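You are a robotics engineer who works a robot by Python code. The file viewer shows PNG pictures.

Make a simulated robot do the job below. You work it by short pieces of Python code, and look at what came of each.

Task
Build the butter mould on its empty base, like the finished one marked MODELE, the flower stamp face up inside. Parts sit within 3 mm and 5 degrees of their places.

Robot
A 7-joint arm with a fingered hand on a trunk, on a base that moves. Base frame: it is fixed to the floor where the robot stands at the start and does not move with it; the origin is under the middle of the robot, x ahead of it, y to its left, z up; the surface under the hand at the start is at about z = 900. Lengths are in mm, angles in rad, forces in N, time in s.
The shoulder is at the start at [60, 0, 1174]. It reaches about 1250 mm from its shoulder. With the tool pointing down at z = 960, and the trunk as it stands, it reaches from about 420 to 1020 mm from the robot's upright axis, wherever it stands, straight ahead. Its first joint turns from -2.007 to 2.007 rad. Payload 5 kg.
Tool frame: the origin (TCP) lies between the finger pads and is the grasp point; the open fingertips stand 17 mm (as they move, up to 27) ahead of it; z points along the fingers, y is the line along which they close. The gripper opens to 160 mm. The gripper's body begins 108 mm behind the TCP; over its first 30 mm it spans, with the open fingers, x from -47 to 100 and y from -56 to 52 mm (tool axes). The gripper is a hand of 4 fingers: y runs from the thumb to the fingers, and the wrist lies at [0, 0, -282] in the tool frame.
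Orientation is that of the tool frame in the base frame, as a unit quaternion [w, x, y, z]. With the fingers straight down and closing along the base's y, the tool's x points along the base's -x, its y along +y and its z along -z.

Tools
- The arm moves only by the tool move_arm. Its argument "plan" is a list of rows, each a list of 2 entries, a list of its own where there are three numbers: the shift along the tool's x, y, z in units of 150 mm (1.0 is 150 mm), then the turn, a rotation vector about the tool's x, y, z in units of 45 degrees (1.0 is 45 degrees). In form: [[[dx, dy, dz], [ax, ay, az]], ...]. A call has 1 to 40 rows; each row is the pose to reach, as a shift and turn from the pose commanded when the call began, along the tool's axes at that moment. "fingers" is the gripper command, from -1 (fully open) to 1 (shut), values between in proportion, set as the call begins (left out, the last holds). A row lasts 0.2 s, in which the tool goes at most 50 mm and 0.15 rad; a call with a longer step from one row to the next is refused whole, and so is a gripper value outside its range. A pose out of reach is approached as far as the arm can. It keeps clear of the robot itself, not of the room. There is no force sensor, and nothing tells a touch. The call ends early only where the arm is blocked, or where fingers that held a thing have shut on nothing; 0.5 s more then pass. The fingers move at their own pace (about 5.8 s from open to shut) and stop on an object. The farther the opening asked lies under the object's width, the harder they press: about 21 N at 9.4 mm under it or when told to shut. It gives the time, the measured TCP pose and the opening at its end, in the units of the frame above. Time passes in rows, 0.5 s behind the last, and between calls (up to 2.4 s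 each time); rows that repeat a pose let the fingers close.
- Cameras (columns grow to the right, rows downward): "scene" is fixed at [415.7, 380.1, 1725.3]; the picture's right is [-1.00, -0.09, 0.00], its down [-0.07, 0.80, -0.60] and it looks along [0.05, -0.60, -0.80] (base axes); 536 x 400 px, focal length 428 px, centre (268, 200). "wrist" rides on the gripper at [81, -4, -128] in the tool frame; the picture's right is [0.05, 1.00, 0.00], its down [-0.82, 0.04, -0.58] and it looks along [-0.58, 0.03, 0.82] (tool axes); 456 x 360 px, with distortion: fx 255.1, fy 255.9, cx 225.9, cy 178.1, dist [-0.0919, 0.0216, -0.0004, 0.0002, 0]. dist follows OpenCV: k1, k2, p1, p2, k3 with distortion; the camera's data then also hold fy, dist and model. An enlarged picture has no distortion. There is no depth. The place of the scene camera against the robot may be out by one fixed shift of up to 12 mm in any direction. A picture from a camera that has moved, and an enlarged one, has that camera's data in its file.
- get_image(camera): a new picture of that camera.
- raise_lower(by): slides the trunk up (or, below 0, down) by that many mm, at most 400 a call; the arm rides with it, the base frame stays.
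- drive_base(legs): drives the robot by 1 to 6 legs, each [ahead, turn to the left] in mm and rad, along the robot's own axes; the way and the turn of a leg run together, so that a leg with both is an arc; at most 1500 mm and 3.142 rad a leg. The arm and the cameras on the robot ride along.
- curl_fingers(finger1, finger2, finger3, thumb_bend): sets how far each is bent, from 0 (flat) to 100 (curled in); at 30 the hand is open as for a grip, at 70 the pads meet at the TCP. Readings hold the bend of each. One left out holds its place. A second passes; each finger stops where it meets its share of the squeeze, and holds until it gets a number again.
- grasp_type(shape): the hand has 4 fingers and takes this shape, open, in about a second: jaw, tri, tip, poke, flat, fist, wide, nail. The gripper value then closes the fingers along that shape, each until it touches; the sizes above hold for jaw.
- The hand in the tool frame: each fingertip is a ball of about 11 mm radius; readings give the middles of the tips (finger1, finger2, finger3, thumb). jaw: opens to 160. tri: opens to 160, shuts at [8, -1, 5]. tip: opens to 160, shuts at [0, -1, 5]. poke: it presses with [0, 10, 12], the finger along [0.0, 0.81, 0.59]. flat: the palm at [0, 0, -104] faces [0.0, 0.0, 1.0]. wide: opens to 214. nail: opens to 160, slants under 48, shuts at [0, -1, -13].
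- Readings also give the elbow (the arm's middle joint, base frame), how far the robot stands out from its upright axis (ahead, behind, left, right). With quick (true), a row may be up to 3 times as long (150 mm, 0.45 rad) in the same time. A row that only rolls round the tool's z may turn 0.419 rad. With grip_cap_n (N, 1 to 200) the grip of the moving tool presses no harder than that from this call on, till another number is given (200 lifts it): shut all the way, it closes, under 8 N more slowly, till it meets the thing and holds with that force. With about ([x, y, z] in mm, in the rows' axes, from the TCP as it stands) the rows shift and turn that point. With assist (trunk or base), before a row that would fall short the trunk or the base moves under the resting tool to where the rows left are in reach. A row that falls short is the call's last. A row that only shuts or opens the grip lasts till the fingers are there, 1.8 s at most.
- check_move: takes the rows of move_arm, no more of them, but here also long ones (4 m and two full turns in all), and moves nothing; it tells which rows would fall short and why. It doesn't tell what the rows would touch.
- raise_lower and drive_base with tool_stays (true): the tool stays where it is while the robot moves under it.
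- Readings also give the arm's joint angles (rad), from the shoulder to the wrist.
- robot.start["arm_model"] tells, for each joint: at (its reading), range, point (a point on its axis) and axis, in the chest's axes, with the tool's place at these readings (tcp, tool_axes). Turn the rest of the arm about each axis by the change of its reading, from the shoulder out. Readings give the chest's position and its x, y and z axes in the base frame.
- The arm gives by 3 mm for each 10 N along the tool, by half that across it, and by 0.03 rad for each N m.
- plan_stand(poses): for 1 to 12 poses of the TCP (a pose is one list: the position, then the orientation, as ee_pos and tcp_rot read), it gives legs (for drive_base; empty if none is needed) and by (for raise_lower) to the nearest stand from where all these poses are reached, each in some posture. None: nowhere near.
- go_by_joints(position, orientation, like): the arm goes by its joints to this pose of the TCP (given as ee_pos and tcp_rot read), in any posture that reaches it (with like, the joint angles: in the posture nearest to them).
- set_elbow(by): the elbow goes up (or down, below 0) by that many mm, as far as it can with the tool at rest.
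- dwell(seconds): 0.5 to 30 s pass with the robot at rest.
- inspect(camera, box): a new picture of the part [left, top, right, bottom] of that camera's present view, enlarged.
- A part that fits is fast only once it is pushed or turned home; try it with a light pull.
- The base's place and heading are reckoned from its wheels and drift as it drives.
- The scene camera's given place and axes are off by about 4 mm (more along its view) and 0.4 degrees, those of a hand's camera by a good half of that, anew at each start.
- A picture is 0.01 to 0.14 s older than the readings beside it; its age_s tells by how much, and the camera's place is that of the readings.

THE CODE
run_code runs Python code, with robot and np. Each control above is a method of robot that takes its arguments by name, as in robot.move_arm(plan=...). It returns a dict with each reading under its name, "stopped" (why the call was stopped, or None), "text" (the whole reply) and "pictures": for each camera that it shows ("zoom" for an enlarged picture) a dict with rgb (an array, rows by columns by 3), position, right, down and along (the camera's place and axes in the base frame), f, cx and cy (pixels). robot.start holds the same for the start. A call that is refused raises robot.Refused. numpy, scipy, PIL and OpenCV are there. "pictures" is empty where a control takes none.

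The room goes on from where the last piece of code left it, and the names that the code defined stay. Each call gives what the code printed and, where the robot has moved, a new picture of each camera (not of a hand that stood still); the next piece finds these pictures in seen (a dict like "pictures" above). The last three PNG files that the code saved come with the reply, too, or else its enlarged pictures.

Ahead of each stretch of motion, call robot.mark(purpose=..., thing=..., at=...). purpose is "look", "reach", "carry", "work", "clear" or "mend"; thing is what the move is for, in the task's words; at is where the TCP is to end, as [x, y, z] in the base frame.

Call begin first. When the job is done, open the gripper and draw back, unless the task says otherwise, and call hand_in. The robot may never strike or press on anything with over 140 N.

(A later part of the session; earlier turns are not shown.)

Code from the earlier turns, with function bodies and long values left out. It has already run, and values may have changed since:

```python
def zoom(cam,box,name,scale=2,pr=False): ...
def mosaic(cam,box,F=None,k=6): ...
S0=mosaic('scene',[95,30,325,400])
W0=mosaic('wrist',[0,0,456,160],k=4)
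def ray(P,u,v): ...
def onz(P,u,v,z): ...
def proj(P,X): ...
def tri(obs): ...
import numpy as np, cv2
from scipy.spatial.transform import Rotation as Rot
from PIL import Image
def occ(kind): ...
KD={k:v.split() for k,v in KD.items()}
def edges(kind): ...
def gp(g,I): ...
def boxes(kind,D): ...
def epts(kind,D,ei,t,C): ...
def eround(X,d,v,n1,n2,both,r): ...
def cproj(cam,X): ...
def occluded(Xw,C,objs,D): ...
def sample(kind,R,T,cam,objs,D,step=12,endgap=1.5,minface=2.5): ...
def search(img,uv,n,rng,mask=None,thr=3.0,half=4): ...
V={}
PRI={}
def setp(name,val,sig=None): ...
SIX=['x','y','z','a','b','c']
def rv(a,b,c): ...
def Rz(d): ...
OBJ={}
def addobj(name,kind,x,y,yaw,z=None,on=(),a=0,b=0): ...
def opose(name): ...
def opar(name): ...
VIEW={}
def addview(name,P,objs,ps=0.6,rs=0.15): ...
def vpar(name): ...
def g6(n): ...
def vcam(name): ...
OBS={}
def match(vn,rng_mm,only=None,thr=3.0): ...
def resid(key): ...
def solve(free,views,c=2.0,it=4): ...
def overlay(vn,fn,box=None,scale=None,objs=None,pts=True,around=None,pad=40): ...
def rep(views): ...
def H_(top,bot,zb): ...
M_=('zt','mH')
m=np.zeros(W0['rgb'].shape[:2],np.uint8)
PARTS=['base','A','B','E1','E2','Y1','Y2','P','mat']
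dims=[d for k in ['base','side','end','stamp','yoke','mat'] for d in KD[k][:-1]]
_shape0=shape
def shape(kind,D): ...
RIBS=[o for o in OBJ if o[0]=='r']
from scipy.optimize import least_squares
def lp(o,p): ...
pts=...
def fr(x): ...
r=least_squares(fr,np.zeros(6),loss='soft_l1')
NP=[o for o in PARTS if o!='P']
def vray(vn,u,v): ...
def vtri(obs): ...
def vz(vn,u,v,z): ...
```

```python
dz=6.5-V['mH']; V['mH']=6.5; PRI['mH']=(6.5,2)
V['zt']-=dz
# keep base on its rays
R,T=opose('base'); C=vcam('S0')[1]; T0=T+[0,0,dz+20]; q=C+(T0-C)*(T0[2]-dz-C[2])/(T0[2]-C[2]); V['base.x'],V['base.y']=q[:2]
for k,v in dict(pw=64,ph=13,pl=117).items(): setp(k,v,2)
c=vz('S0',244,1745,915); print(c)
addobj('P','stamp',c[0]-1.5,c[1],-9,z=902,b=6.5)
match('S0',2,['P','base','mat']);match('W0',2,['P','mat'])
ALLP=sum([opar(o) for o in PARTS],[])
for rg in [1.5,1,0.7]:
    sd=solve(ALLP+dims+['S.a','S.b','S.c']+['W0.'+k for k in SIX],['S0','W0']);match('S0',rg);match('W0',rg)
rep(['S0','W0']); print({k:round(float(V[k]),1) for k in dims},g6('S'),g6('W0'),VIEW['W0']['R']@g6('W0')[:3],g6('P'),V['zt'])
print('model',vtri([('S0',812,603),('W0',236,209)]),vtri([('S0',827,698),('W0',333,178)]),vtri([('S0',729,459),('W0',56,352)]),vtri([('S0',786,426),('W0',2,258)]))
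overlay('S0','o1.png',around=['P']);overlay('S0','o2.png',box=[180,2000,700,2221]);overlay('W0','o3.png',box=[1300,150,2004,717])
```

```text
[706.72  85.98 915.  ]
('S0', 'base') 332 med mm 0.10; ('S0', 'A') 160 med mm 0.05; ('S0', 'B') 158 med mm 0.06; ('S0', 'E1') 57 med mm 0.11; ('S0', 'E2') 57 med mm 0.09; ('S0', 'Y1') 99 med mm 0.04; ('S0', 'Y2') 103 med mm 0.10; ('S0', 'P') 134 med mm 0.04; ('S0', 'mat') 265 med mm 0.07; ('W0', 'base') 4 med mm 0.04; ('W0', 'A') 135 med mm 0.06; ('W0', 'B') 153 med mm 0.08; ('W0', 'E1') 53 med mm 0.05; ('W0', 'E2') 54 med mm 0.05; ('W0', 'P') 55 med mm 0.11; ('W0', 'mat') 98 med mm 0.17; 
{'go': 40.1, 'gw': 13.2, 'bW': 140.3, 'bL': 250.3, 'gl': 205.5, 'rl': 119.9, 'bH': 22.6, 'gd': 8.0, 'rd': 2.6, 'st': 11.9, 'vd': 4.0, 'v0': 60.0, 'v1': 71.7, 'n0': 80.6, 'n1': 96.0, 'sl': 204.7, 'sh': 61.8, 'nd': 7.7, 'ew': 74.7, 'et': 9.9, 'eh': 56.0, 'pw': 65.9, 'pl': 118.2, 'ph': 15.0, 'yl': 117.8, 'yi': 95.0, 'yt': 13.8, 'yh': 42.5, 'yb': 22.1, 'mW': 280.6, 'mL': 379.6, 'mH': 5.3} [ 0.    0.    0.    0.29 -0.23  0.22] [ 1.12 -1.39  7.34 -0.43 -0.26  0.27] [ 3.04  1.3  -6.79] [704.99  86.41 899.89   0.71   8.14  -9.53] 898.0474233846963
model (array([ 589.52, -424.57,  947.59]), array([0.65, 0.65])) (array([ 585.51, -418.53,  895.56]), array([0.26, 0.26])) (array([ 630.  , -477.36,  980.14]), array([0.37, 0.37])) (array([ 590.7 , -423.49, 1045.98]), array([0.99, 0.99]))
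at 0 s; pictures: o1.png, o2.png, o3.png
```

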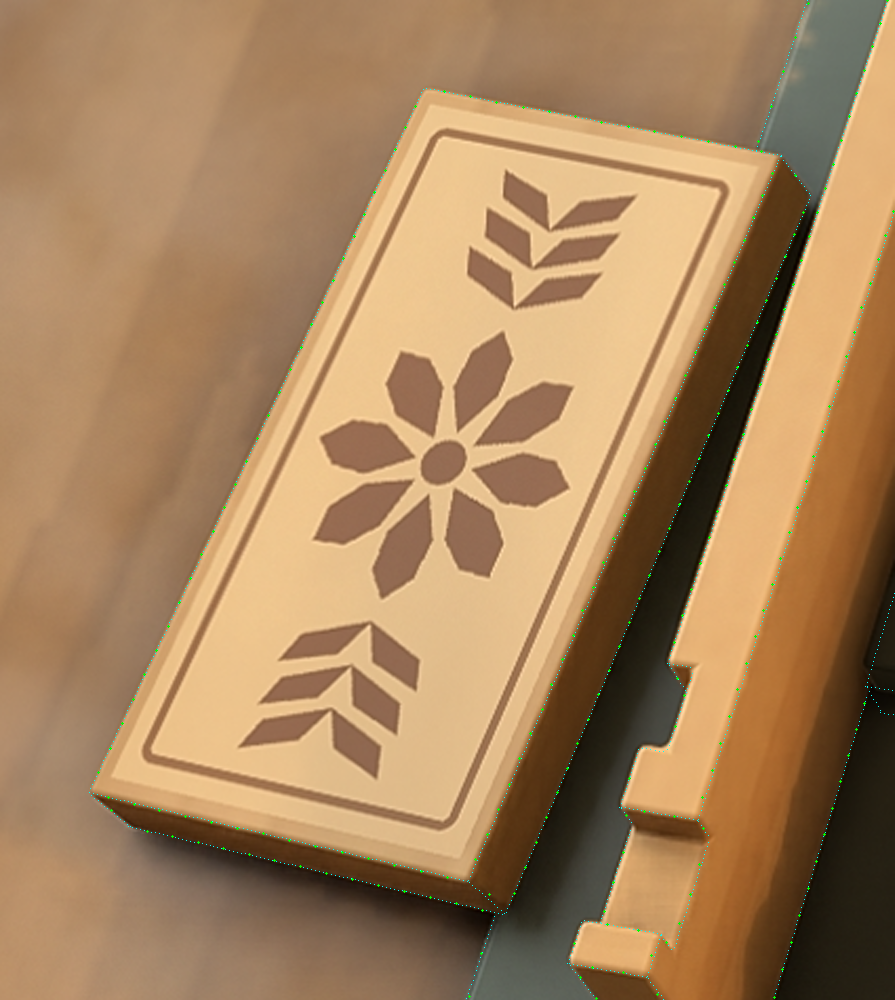

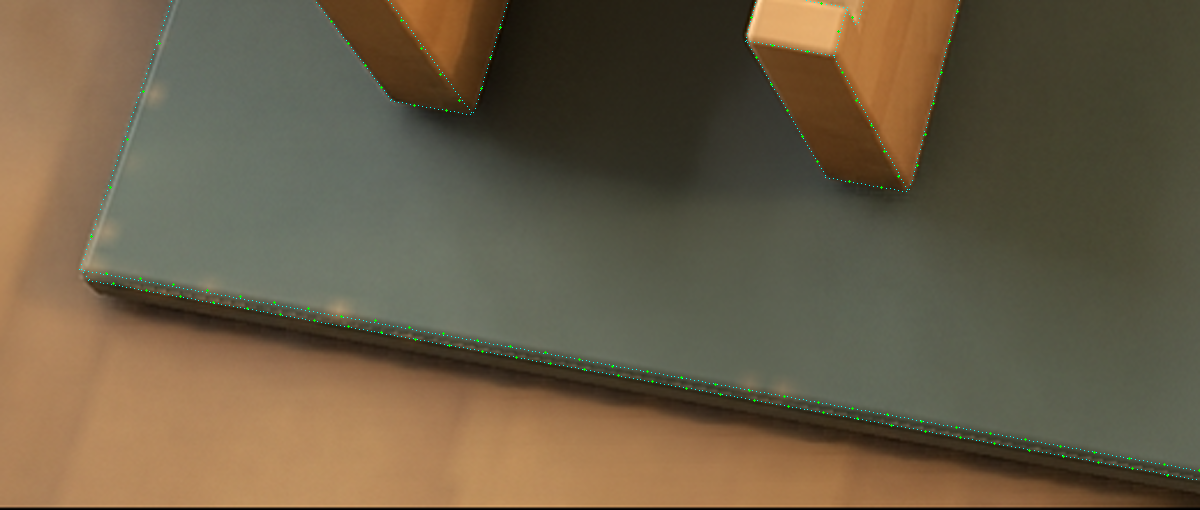

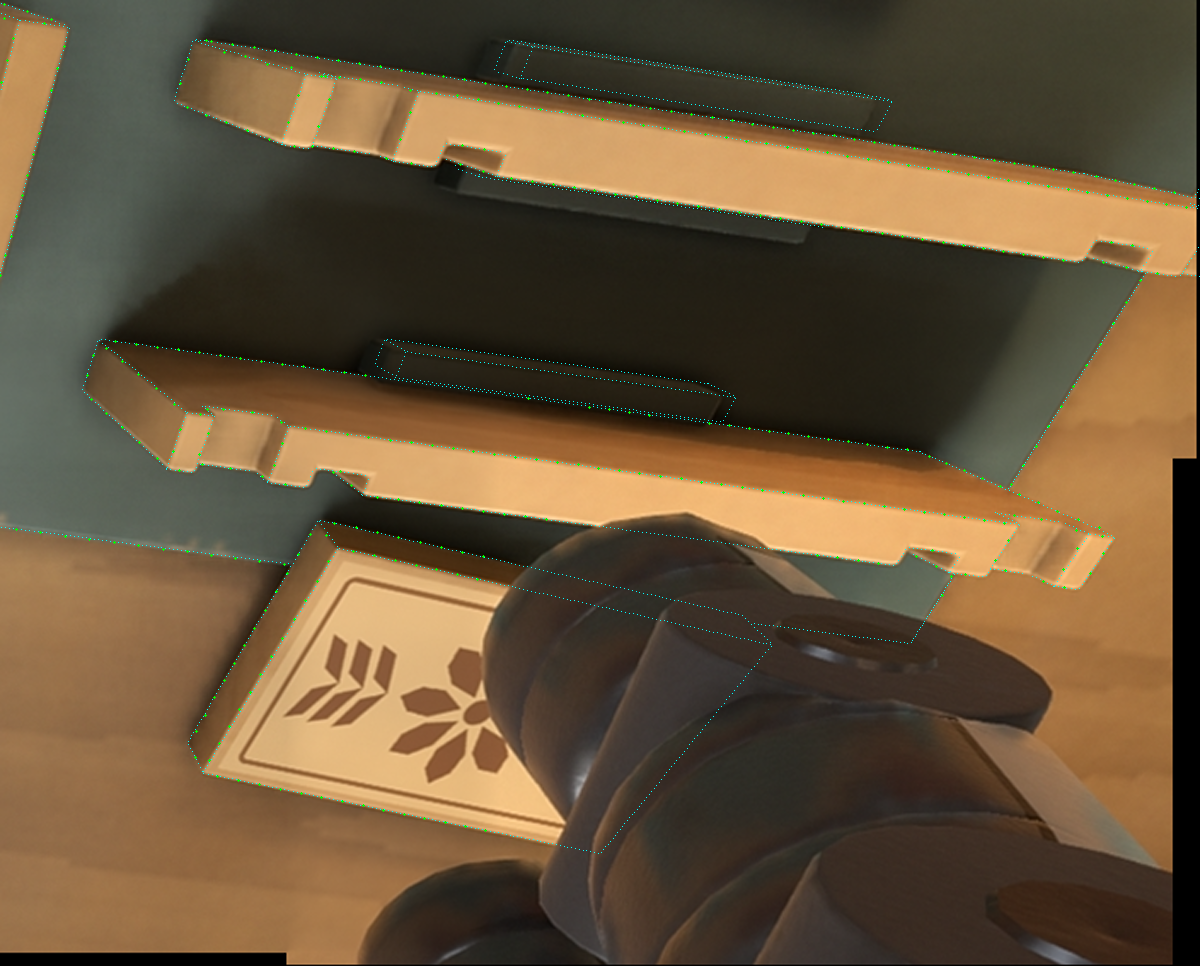

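```python
dz=8-V['mH']; V['mH']=8; PRI['mH']=(8,0.5); V['zt']-=dz
R,T=opose('base'); C=vcam('S0')[1]; T0=T+[0,0,dz+20]; q=C+(T0-C)*(T0[2]-dz-C[2])/(T0[2]-C[2]); V['base.x'],V['base.y']=q[:2]
for k in 'xyz': PRI['W0.'+k]=(0,0.6)
for k in 'abc': PRI['W0.'+k]=(0,0.15)
for k in dims: 
    if k!='mH': PRI[k]=(V[k],8)
PRI['gd']=(8,1);PRI['zt']=(900,3)
CAMP=['S.'+k for k in SIX]+['M.'+k for k in SIX]
match('S0',0.7,['mat'])
for rg in [1,0.7,0.6]:
    sd=solve(ALLP+dims+CAMP+['zt']+['W0.'+k for k in SIX],['S0','W0'],it=5);match('S0',rg);match('W0',rg)
rep(['S0','W0']); print({k:round(float(V[k]),1) for k in dims},'S',g6('S'),'M',g6('M'),g6('W0'),g6('P'),V['zt'],sd['zt'])
for o in PARTS: print(o,opose(o)[1],round(V[o+'.c'],2))
# model
a=vz('S0',812,603,V['zt']+24+22.6);b=vz('S0',921,250,V['zt']+24+22.6);print(a,b,np.linalg.norm(a-b),vz('S0',827,698,V['zt']))
Image.fromarray(S0['rgb'][0:900,150:900]).save('o1.png')
Wf=mosaic('wrist',[0,80,456,360],k=2);Image.fromarray(Wf['rgb']).save('o2.png')
overlay('S0','o3.png',box=[1000,590,1280,730],objs=[])
```

```text
('S0', 'base') 336 med mm 0.12; ('S0', 'A') 159 med mm 0.06; ('S0', 'B') 157 med mm 0.07; ('S0', 'E1') 56 med mm 0.08; ('S0', 'E2') 56 med mm 0.07; ('S0', 'Y1') 100 med mm 0.04; ('S0', 'Y2') 103 med mm 0.11; ('S0', 'P') 134 med mm 0.04; ('S0', 'mat') 267 med mm 0.10; ('W0', 'base') 3 med mm 0.14; ('W0', 'A') 128 med mm 0.06; ('W0', 'B') 134 med mm 0.07; ('W0', 'E1') 52 med mm 0.04; ('W0', 'E2') 55 med mm 0.05; ('W0', 'P') 55 med mm 0.08; ('W0', 'mat') 97 med mm 0.21; 
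{'go': 40.3, 'gw': 13.3, 'bW': 140.7, 'bL': 251.4, 'gl': 206.5, 'rl': 120.4, 'bH': 23.0, 'gd': 8.0, 'rd': 2.5, 'st': 11.9, 'vd': 4.0, 'v0': 60.1, 'v1': 71.9, 'n0': 80.8, 'n1': 96.2, 'sl': 205.1, 'sh': 61.7, 'nd': 7.7, 'ew': 74.7, 'et': 9.9, 'eh': 56.0, 'pw': 66.0, 'pl': 118.4, 'ph': 15.0, 'yl': 118.0, 'yi': 95.3, 'yt': 13.8, 'yh': 42.5, 'yb': 22.0, 'mW': 281.0, 'mL': 379.9, 'mH': 7.3} S [-5.13  0.31  5.89  0.34 -0.37  0.08] M [ 0.26 -0.4   1.33 -0.33 -0.09  0.07] [ 0.01 -0.02  0.08 -0.12 -0.03  0.03] [701.72  86.61 904.84   0.67   8.1   -9.33] 901.0327241475856 2.499397768108082
base [ 452.7  -348.71  901.03] -4.31
A [635.58  71.35 908.35] -4.31
B [575.45  75.92 908.35] -4.32
E1 [ 589.48 -136.75  908.35] -4.37
E2 [594.02 -76.63 908.35] -4.39
Y1 [487.26  58.75 908.35] 79.45
Y2 [435.44  78.92 908.35] 90.79
P [701.72  86.61 904.84] -9.33
mat [530.52  18.67 901.03] -4.28
[ 588.4  -431.2   947.63] [ 570.3  -684.57  947.63] 254.0225646153236 [ 583.53 -419.44  901.03]
at 0 s; pictures: o1.png, o2.png, o3.png
```

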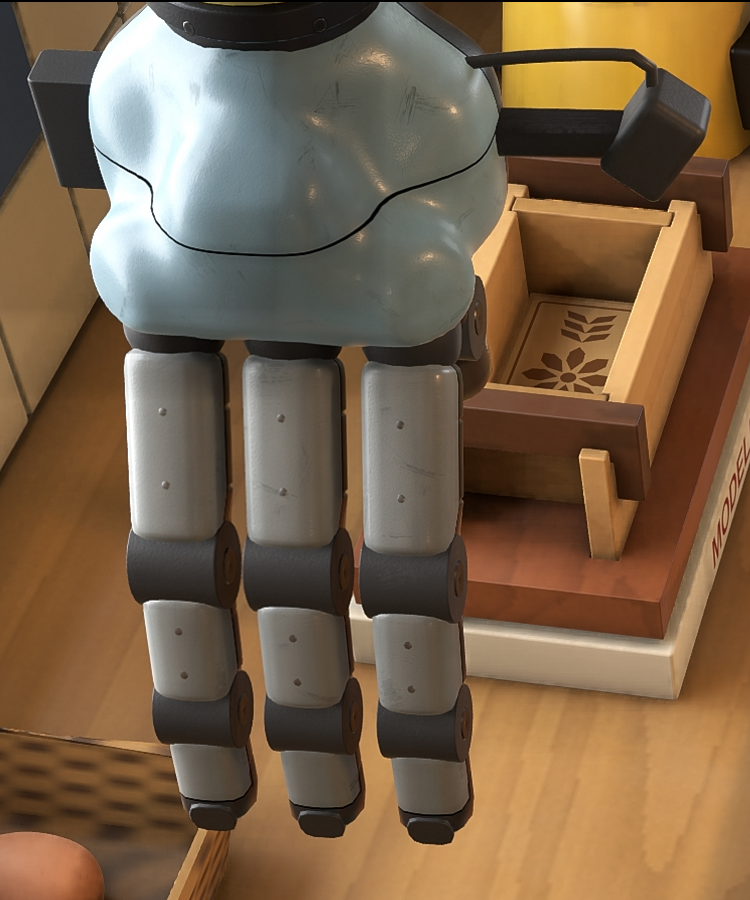

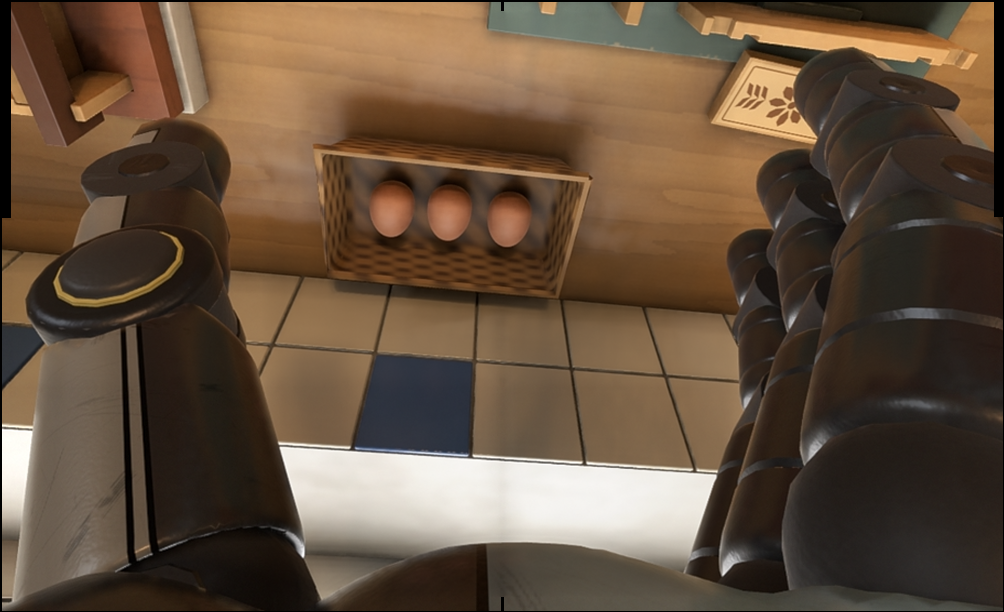

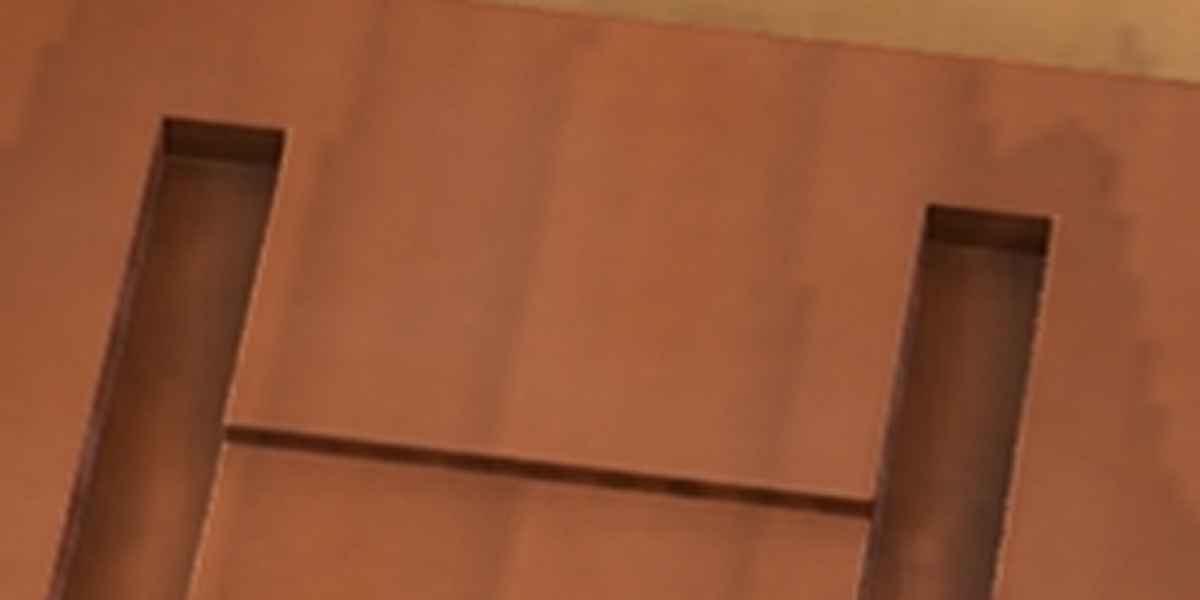

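```python
V['gd']=6;PRI['gd']=(6,0.1)
def q2R(q): return Rot.from_quat([q[1],q[2],q[3],q[0]]).as_matrix()
st=robot.start
print(st['ee_pos'],st['tcp_rot'],st['fingertips'])
g=robot.get_image(camera='wrist'); print({k:v for k,v in g.items() if k!='pictures'})
R0=q2R(st['tcp_rot']);p0=np.array(st['ee_pos'])
Rm=R0.T@VIEW['W0']['R'];pm=R0.T@(W0['position']-p0);print(np.round(Rm,4).tolist(),pm)
def tipview(vn,tipsw,fn,box=None,scale=1,r=11):
    cam=vcam(vn);img=VIEW[vn]['P']['rgb'];box=box or [0,0,img.shape[1],img.shape[0]]
    im=cv2.resize(np.clip(255*(img[box[1]:box[3],box[0]:box[2]]/255.)**0.7,0,255).astype(np.uint8),None,fx=scale,fy=scale,interpolation=cv2.INTER_CUBIC)
    for c in tipsw:
        for u in (cproj(cam,circ(c,cam[1],r,90))+.5-box[:2])*scale-.5: cv2.circle(im,(int(round(u[0])),int(round(u[1]))),1,(0,255,255),-1)
    Image.fromarray(im).save(fn)
def circ(c,C,r,n):
    v=c-C;L=np.linalg.norm(v);v=v/L;a=np.cross(v,[0.3,1,0.2]);a/=np.linalg.norm(a);b=np.cross(v,a);t=np.linspace(0,2*np.pi,n,endpoint=False)
    return c-v*r*r/L+r*np.sqrt(1-r*r/L/L)*(np.outer(np.cos(t),a)+np.outer(np.sin(t),b))
W0t=mosaic('wrist',[0,85,456,235],k=3);addview('W0t',W0t,[])
tips0=np.array(st['fingertips'])@R0.T+p0
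tipview('W0t',tips0,'o1.png');tipview('S0',tips0,'o2.png',box=[280,620,660,900],scale=3)
```

```text
[613.6, -177.1, 1208.4] [0.0, 0.0, 1.0, 0.001] [[30.5, 90.1, 7.9], [-0.4, 90.4, 7.2], [-30.6, 89.9, 7.1], [0.3, -91.8, 3.3]]
{'stopped': None, 'text': 'taken', 'taken': ''}
[[0.0533, -0.8152, -0.5767], [0.9986, 0.0434, 0.031], [-0.0002, -0.5775, 0.8164]] [  81.3    -2.64 -128.01]
at 0 s; pictures: o1.png, o2.png
```

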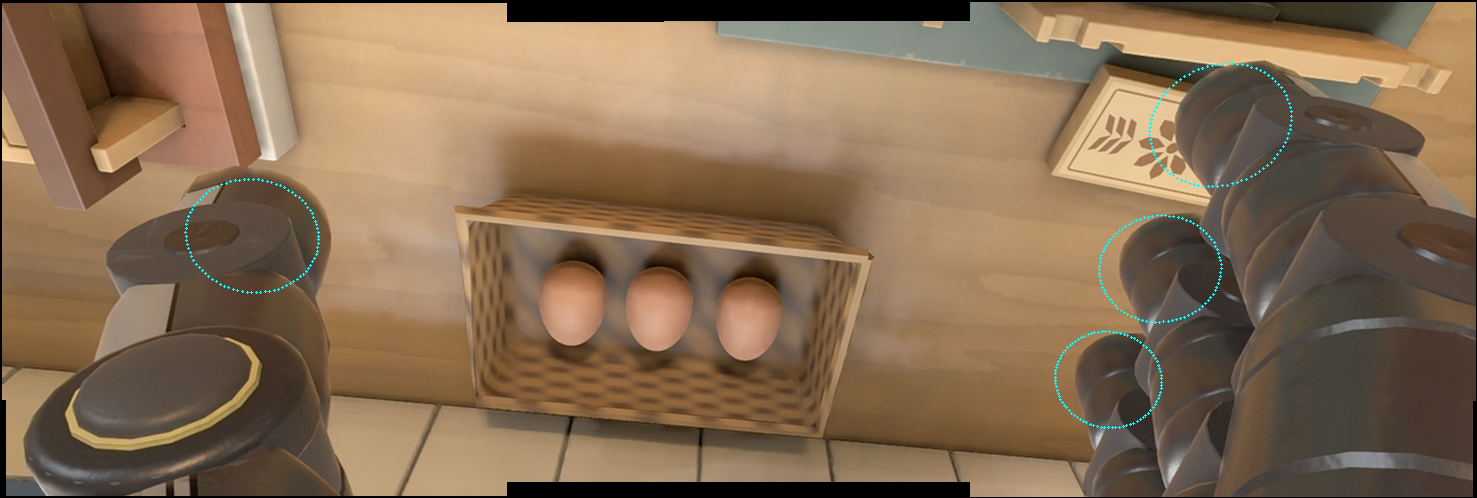

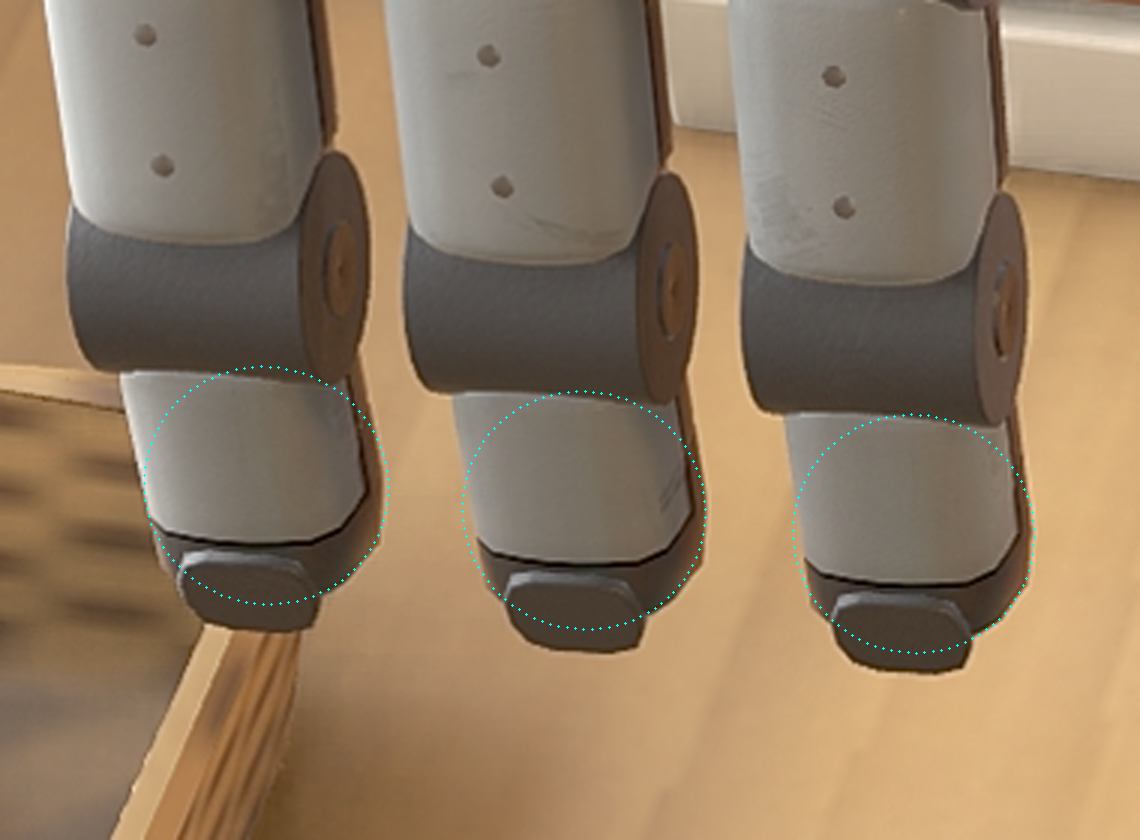

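```python
PM=np.array([81.2,-3.8,-128.0]); RM=Rm.copy()
ST={}
def addst(name,p,R,ps=0.6,rs=0.12):
    ST[name]=dict(p=np.array(p,float),R=R.copy())
    for k in 'xyz': setp(name+'.'+k,0,ps)
    for k in 'abc': setp(name+'.'+k,0,rs)
def spose(n):
    s=g6(n); return rv(*s[3:])@ST[n]['R'],ST[n]['p']+s[:3]
def p6(n): return [n+'.'+k for k in SIX]
def vpar(name): return p6('S') if VIEW[name]['P']['cam']=='scene' else p6('M')+p6(VIEW[name]['st'])
def vcam(name):
    w=VIEW[name];P=w['P']
    if P['cam']=='scene':
        s=g6('S'); return w['R']@rv(*s[3:]),P['position']+s[:3],P['f'],P['cx'],P['cy']
    s=g6('M');R,p=spose(w['st']); return R@RM@rv(*s[3:]),p+R@(PM+s[:3]),P['f'],P['cx'],P['cy']
_opose,_opar,_resid=opose,opar,resid
KD['ball']=['br'];setp('br',11,0.3)
def opose(n):
    o=OBJ[n]
    if o['kind']!='ball': return _opose(n)
    R,p=spose(o['st']); return R,p+R@np.array([V[n+'.'+k] for k in 'xyz'])
def opar(n): return _opar(n) if OBJ[n]['kind']!='ball' else [n+'.'+k for k in 'xyz']+p6(OBJ[n]['st'])
def resid(key):
    if OBJ[key[1]]['kind']!='ball': return _resid(key)
    ob=OBS[key];cam=vcam(key[0]); return ((cproj(cam,circ(opose(key[1])[1],cam[1],V['br'],72)[ob['ei']])-ob['m'])*ob['n']).sum(1)
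def addtips(stn,tips):
    L=[]
    for i,t in enumerate(tips):
        n='%s_t%d'%(stn,i);OBJ[n]=dict(kind='ball',st=stn,on=());L.append(n)
        for k,v in zip('xyz',t): setp(n+'.'+k,v,0.6)
    return L
def matchtips(vn,L,rng_mm):
    cam=vcam(vn);img=VIEW[vn]['P']['rgb']
    for i,n in enumerate(L):
        OBS.pop((vn,n),None)
        R,c=opose(n);X=circ(c,cam[1],V['br'],72);uv=cproj(cam,X);e=np.roll(uv,-1,0)-np.roll(uv,1,0);nn=np.stack([-e[:,1],e[:,0]],-1);nn/=np.linalg.norm(nn,axis=1)[:,None];nn*=np.sign(((uv-uv.mean(0))*nn).sum(1))[:,None]
        l=(X-c)@R/V['br'];sg=1 if i==3 else -1
        keep=(l@np.array([0,sg*0.2,0.98])>-0.25)&(l[:,1]*sg>-0.2)
        ppm=cam[2]/np.linalg.norm(c-cam[1]);ok,m,G=search(img,uv,nn,max(2,round(rng_mm*ppm)),thr=8,half=2);ok&=keep
        g=lambda q:img[np.clip(q[:,1].round().astype(int),0,img.shape[0]-1),np.clip(q[:,0].round().astype(int),0,img.shape[1]-1)].astype(float).mean(1)
        ok&=g(m+3*nn)>g(m-3*nn)+20
        if ok.sum()>=4: OBS[(vn,n)]=dict(ei=np.where(ok)[0],m=m[ok],n=nn[ok],wt=np.full(ok.sum(),0.6),sig=0.3*ppm,ppm=ppm)
addst('T0',[613.6,-176.5,1208.5],R0)
VIEW['W0']['st']='T0';VIEW['W0t']['st']='T0'
TP0=addtips('T0',st['fingertips'])
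for rg in [4,2,1]:
    matchtips('W0t',TP0,rg)
    sd=solve(ALLP+dims+CAMP+['zt']+sum([opar(o) for o in TP0],[]),['S0','W0','W0t'],it=4)
rep(['W0t']); print({k:round(float(V[k]),1) for k in dims},'S',g6('S'),'M',g6('M'),g6('T0'),g6('P'),V['zt'],sd['zt'])
tipview('W0t',[opose(n)[1] for n in TP0],'o1.png');tipview('S0',[opose(n)[1] for n in TP0],'o2.png',box=[280,620,660,900],scale=3)

# ---- motion helpers
from scipy.spatial.transform import Slerp
RD=np.diag([-1.,1,-1])
CMD=dict(p=np.array([613.6,-176.5,1208.5]),R=RD.copy())
LOG=[]
def path(wps,v=42,w=0.135,blend=40,minrows=2):
    P=[CMD['p']]+[np.array(a[0],float) for a in wps];Rs=[CMD['R']]+[a[1] for a in wps]
    vs=[a[2] if len(a)>2 else v for a in wps]
    dur=[max(np.linalg.norm(P[i+1]-P[i])/vs[i],Rot.from_matrix(Rs[i].T@Rs[i+1]).magnitude()/w,1e-3) for i in range(len(wps))]
    tk=np.r_[0,np.cumsum(dur)];N=max(minrows-1,int(np.ceil(tk[-1])));tk*=N/tk[-1]
    sm=2 if N>2 else 1   # box smoothing of sm rows rounds corners and eases both ends
    sl=Slerp(tk,Rot.from_matrix(np.array(Rs)));P=np.array(P);out=[]
    for k in range(1,N+sm+1):
        ts=np.clip(k-sm*(np.arange(20)+.5)/20,0,tk[-1])
        out.append((np.array([np.interp(ts,tk,P[:,j]).mean() for j in range(3)]),sl(ts).mean().as_matrix()))
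    return out
def rows(poses):
    return [[(CMD['R'].T@(p-CMD['p'])/150).tolist(),(Rot.from_matrix(CMD['R'].T@R).as_rotvec()/(np.pi/4)).tolist()] for p,R in poses]
def report(r):
    Rr=q2R(r['tcp_rot'])
    print('t',r['clock'],'stopped',r['stopped'],'pos',r['ee_pos'],'err',np.array(r['ee_pos'])-CMD['p'],'roterr deg',np.degrees(Rot.from_matrix(Rr@CMD['R'].T).as_rotvec()))
    print('  w',r['grip_width'],'tips',r['fingertips'],'bend',r['bend'],'\n  q',r['joint angles'],'chest',r['chest position'],'elbow',r['elbow'])
def run(poses,**kw):
    global LAST
    r=robot.move_arm(plan=rows(poses),**kw)
    CMD['p'],CMD['R']=poses[-1][0].copy(),poses[-1][1].copy();LAST=r;LOG.append((dict(CMD),r))
    report(r)
    if r['stopped'] or 'short' in r['text']: print('!!!',r['text'])
    return r
def fv(width): return float(np.clip(1-2*width/160,-1,1))
Rp,Tp=opose('P');Rg=Rp@RD
pre=Tp+Rp@np.array([0,0,12+12+55])
ps=path([(pre,Rg)]);print(len(ps),pre,robot.check_move(plan=rows(ps))['text'])
```

```text
('W0t', 'T0_t0') 18 med mm 0.37; ('W0t', 'T0_t1') 31 med mm 0.12; ('W0t', 'T0_t2') 25 med mm 0.14; ('W0t', 'T0_t3') 26 med mm 0.21; 
{'go': 40.3, 'gw': 13.3, 'bW': 140.7, 'bL': 251.3, 'gl': 206.5, 'rl': 120.4, 'bH': 23.0, 'gd': 6.0, 'rd': 2.5, 'st': 11.9, 'vd': 4.0, 'v0': 60.1, 'v1': 71.9, 'n0': 80.8, 'n1': 96.2, 'sl': 205.1, 'sh': 61.7, 'nd': 7.7, 'ew': 74.7, 'et': 9.9, 'eh': 56.0, 'pw': 66.0, 'pl': 118.4, 'ph': 15.0, 'yl': 118.0, 'yi': 95.3, 'yt': 13.8, 'yh': 42.5, 'yb': 22.0, 'mW': 281.0, 'mL': 379.9, 'mH': 7.3} S [-4.87 -2.41  5.07  0.34 -0.41  0.02] M [-1.52 -1.68  2.06 -0.35 -0.07 -0.  ] [ 0.02  0.04 -0.04  0.02 -0.1  -0.03] [702.3   84.28 904.1    0.66   8.11  -9.26] 900.3257099054046 2.298695316483455
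11 [713.44  83.38 982.31] every row is in reach
fingertips at the last pose, as now bent (base frame): [[698.0, 178.0, 979.0], [727.0, 173.0, 975.0], [756.0, 168.0, 971.0], [698.0, -6.0, 980.0]]
at 0 s; pictures: scene, wrist, o1.png, o2.png
```

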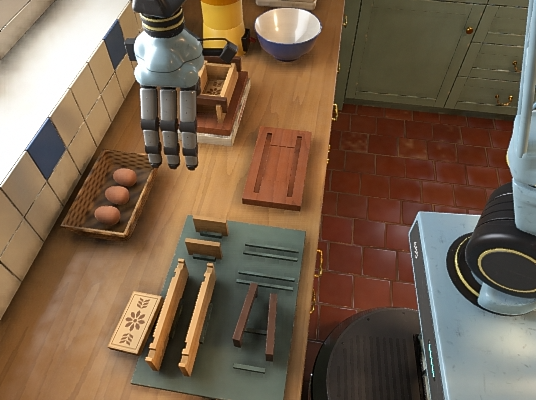

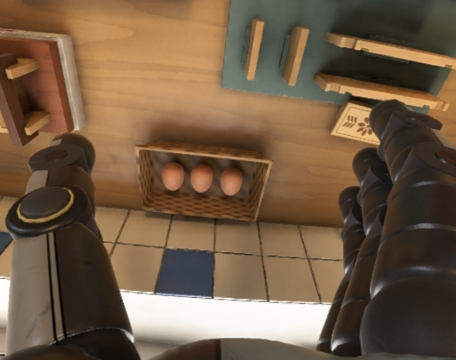

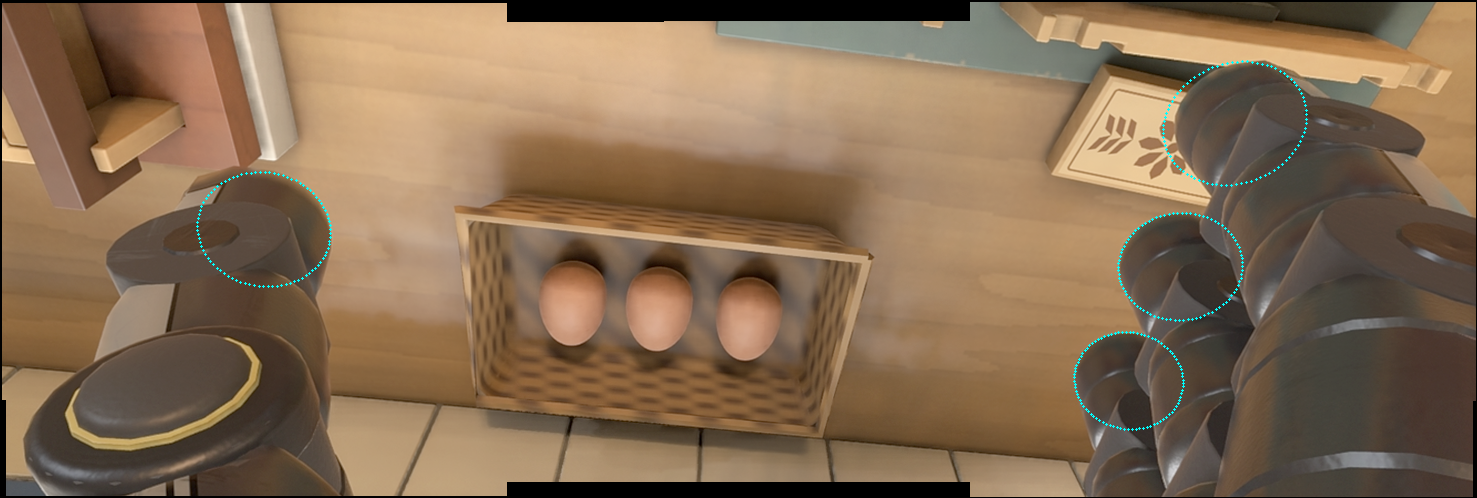

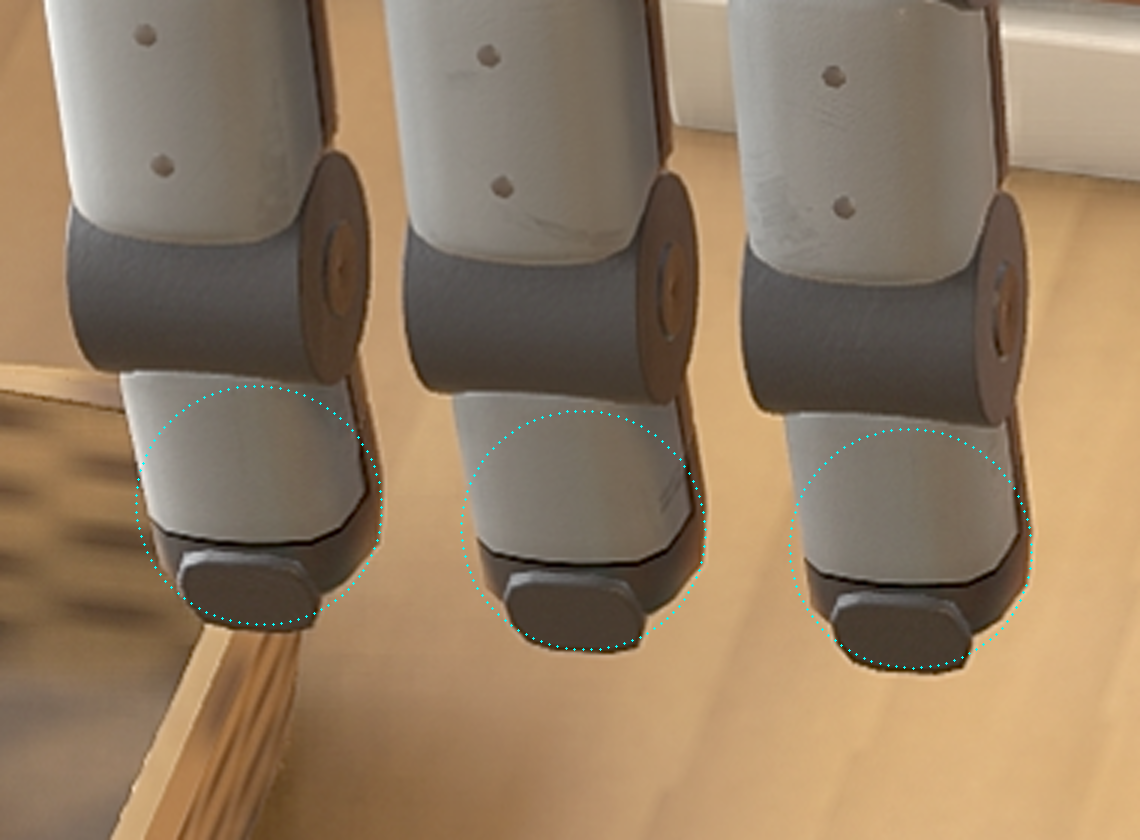

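```python
robot.mark(purpose='reach',thing='flower stamp',at=(Tp+Rp@np.array([0,0,24])).round(1).tolist())
r=run(path([(pre+Rp@np.array([0,-8,45]),Rg),(pre,Rg,30)]),fingers=fv(138))
print(r['text'])
def stprior(r):
    w=r['pictures']['wrist'] if 'wrist' in r.get('pictures',{}) else robot.get_image(camera='wrist')['pictures']['wrist']
    Rw=np.stack([w['right'],w['down'],w['along']],1)@RM.T
    R=Rot.from_matrix([Rw,q2R(r['tcp_rot'])]).mean([3,1]).as_matrix()
    p2=w['position']-R@PM
    print('  cam-derived err',p2-CMD['p'],np.degrees(Rot.from_matrix(Rw@CMD['R'].T).as_rotvec()))
    return (p2+np.array(r['ee_pos']))/2,R
addst('T1',*stprior(r));TP1=addtips('T1',r['fingertips'])
W1=mosaic('wrist',[0,0,456,260],k=3);S1=mosaic('scene',[0,200,230,400],k=4)
Image.fromarray(W1['rgb']).save('o1.png');Image.fromarray(S1['rgb']).save('o2.png')
```

```text
t 2.9 stopped None pos [713.3, 84.8, 983.2] err [-0.14  1.42  0.89] roterr deg [0.12 0.   0.16]
  w 137.0 tips [[30.2, 79.5, 5.4], [-0.6, 80.3, 7.0], [-30.3, 79.8, 7.2], [-0.1, -81.8, 4.7]] bend [35.0, 35.0, 35.0, 36.0] 
  q [0.075, 0.654, 0.265, 1.689, -0.155, 0.958, -1.164] chest [0.6, 0.7, 1173.8] elbow [397.4, -16.4, 1541.3]
clock: 2.9
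ee_pos: [713.3, 84.8, 983.2]
tcp_rot: [-0.071, 0.079, 0.994, 0.001]
grip_width: 137.0
shape: jaw
bend: [35.0, 35.0, 35.0, 36.0]
fingertips: [[30.2, 79.5, 5.4], [-0.6, 80.3, 7.0], [-30.3, 79.8, 7.2], [-0.1, -81.8, 4.7]]
joint angles: [0.075, 0.654, 0.265, 1.689, -0.155, 0.958, -1.164]
elbow: [397.4, -16.4, 1541.3]
joints allow a turn about the tool's z of: [5.061, -2.443]
trunk travel left (down, up): [-529.0, 461.0]
robot x, y, heading: [-1.8, -0.6, 0.0]
stands out: [815.0, 310.0, 350.0, 350.0]
chest position: [0.6, 0.7, 1173.8]
chest axes: [[1.0, 0.0, 0.0], [0.0, 1.0, -0.0002], [0.0, 0.0002, 1.0]]
  cam-derived err [0.16 0.15 2.29] [ 0.01 -0.01 -0.06]
at 3 s; pictures: scene, wrist, o1.png, o2.png
```

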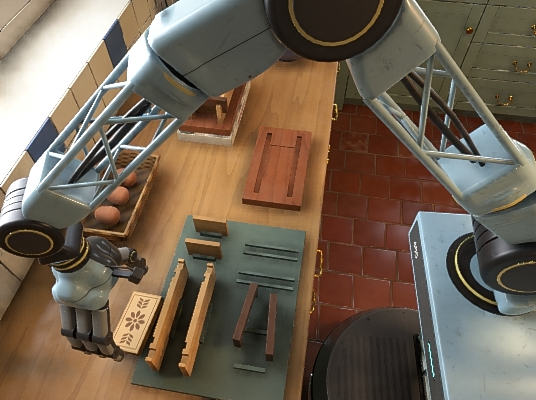

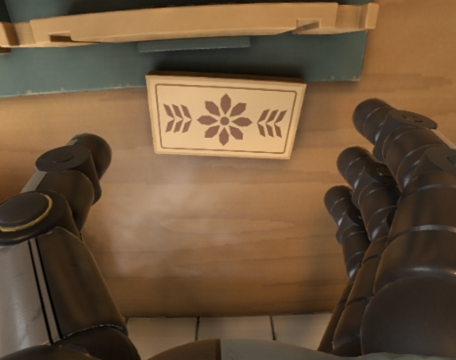

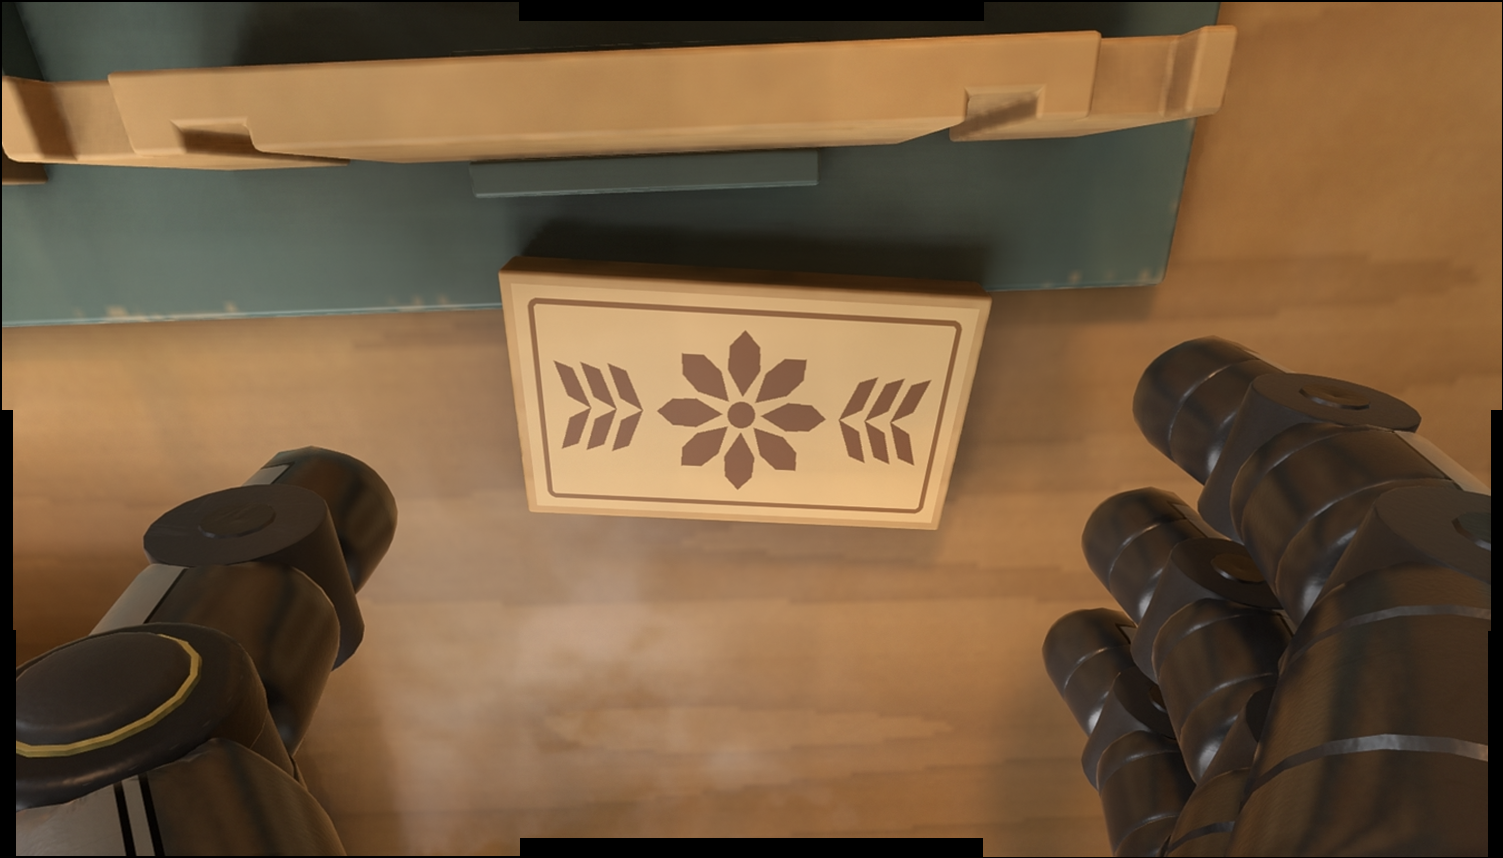

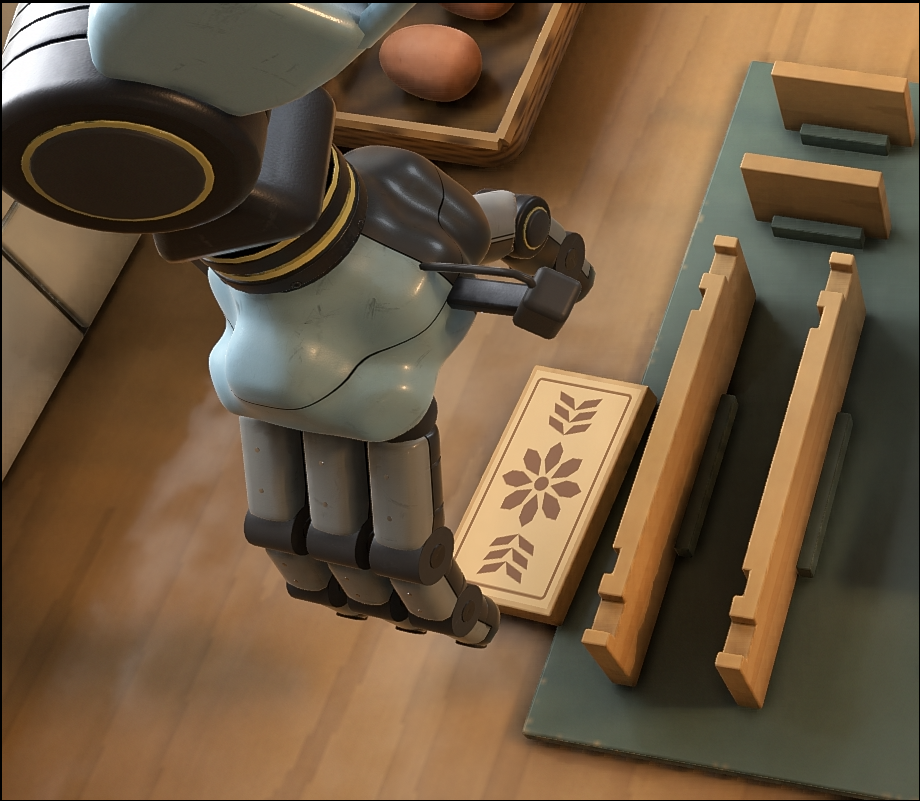

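```python
def addview(name,P,objs,st=None,skip=()):
    R=np.stack([P['right'],P['down'],P['along']],1); u,_,vt=np.linalg.svd(R)
    VIEW[name]=dict(P=P,R=u@vt,objs=list(objs),mask=None,st=st,skip=list(RIBS)+list(skip))
addview('W1',W1,PARTS+RIBS,'T1')
CAL=['S0','W0','W0t','W1']
for rg in [3,2]:
    match('W1',rg,['P','A','mat']); PRI0={k:PRI[k] for k in p6('T1')}
    for k in p6('T1'): PRI[k]=(0,PRI[k][1]*5)
    solve(p6('T1'),['W1']);PRI.update(PRI0);print(g6('T1'))
FREE=ALLP+dims+CAMP+['zt']+sum([opar(o) for o in TP0+TP1],[])
for rg in [1,0.7,0.6]:
    match('W1',rg,['P','A','mat']);matchtips('W1',TP1,1.5);match('S0',rg);match('W0',rg)
    sd=solve(FREE,CAL,it=4)
rep(CAL); print({k:round(float(V[k]),1) for k in dims},'S',g6('S'),'M',g6('M'),g6('T0'),g6('T1'),g6('P'),V['zt'],sd['zt'])
for n in TP0+TP1: print(n,[round(V[n+'.'+k],1) for k in 'xyz'])
overlay('W1','o1.png',box=[0,0,1300,600],scale=1.2);tipview('W1',[opose(n)[1] for n in TP1],'o2.png')
```

```text
[-0.03  1.46 -1.61  0.04  0.37  0.03]
[-0.14  1.64 -1.92  0.07  0.26  0.01]
('W0t', 'T0_t0') 18 med mm 0.37; ('W0t', 'T0_t1') 31 med mm 0.12; ('W0t', 'T0_t2') 25 med mm 0.14; ('W0t', 'T0_t3') 26 med mm 0.21; ('W1', 'A') 288 med mm 0.09; ('W1', 'P') 149 med mm 0.05; ('W1', 'mat') 35 med mm 0.46; ('W1', 'T1_t0') 37 med mm 0.15; ('W1', 'T1_t1') 34 med mm 0.12; ('W1', 'T1_t2') 32 med mm 0.15; ('W1', 'T1_t3') 30 med mm 0.25; ('S0', 'base') 337 med mm 0.12; ('S0', 'A') 158 med mm 0.06; ('S0', 'B') 156 med mm 0.06; ('S0', 'E1') 57 med mm 0.10; ('S0', 'E2') 64 med mm 0.07; ('S0', 'Y1') 99 med mm 0.05; ('S0', 'Y2') 103 med mm 0.12; ('S0', 'P') 134 med mm 0.06; ('S0', 'mat') 267 med mm 0.14; ('W0', 'base') 4 med mm 0.17; ('W0', 'A') 128 med mm 0.12; ('W0', 'B') 134 med mm 0.06; ('W0', 'E1') 65 med mm 0.05; ('W0', 'E2') 54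 med mm 0.04; ('W0', 'P') 55 med mm 0.09; ('W0', 'mat') 100 med mm 0.19; 
{'go': 40.1, 'gw': 13.2, 'bW': 140.0, 'bL': 250.1, 'gl': 205.4, 'rl': 119.8, 'bH': 22.9, 'gd': 6.0, 'rd': 2.5, 'st': 12.0, 'vd': 4.0, 'v0': 59.8, 'v1': 71.3, 'n0': 80.3, 'n1': 95.7, 'sl': 203.9, 'sh': 61.5, 'nd': 7.7, 'ew': 74.3, 'et': 9.9, 'eh': 55.8, 'pw': 65.8, 'pl': 117.7, 'ph': 14.9, 'yl': 117.4, 'yi': 94.8, 'yt': 13.8, 'yh': 42.4, 'yb': 22.0, 'mW': 279.7, 'mL': 378.0, 'mH': 7.4} S [-1.6  -5.14  3.72  0.3  -0.25  0.08] M [-1.92 -1.53  2.02 -0.2  -0.12  0.1 ] [ 0.35 -0.01  0.27  0.03 -0.13 -0.07] [-0.35  0.07 -0.4  -0.01  0.06 -0.02] [701.92  82.69 906.27   0.59   8.48  -9.44] 902.5956566455203 0.9802723212850339
T0_t0 [np.float64(29.8), np.float64(89.2), np.float64(8.2)]
T0_t1 [np.float64(-0.4), np.float64(90.6), np.float64(7.1)]
T0_t2 [np.float64(-30.8), np.float64(90.5), np.float64(6.6)]
T0_t3 [np.float64(1.0), np.float64(-91.7), np.float64(3.6)]
T1_t0 [np.float64(30.7), np.float64(79.6), np.float64(5.8)]
T1_t1 [np.float64(-0.4), np.float64(80.1), np.float64(7.2)]
T1_t2 [np.float64(-30.7), np.float64(80.0), np.float64(6.8)]
T1_t3 [np.float64(-0.0), np.float64(-81.7), np.float64(4.6)]
at 3 s; pictures: o1.png, o2.png
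```

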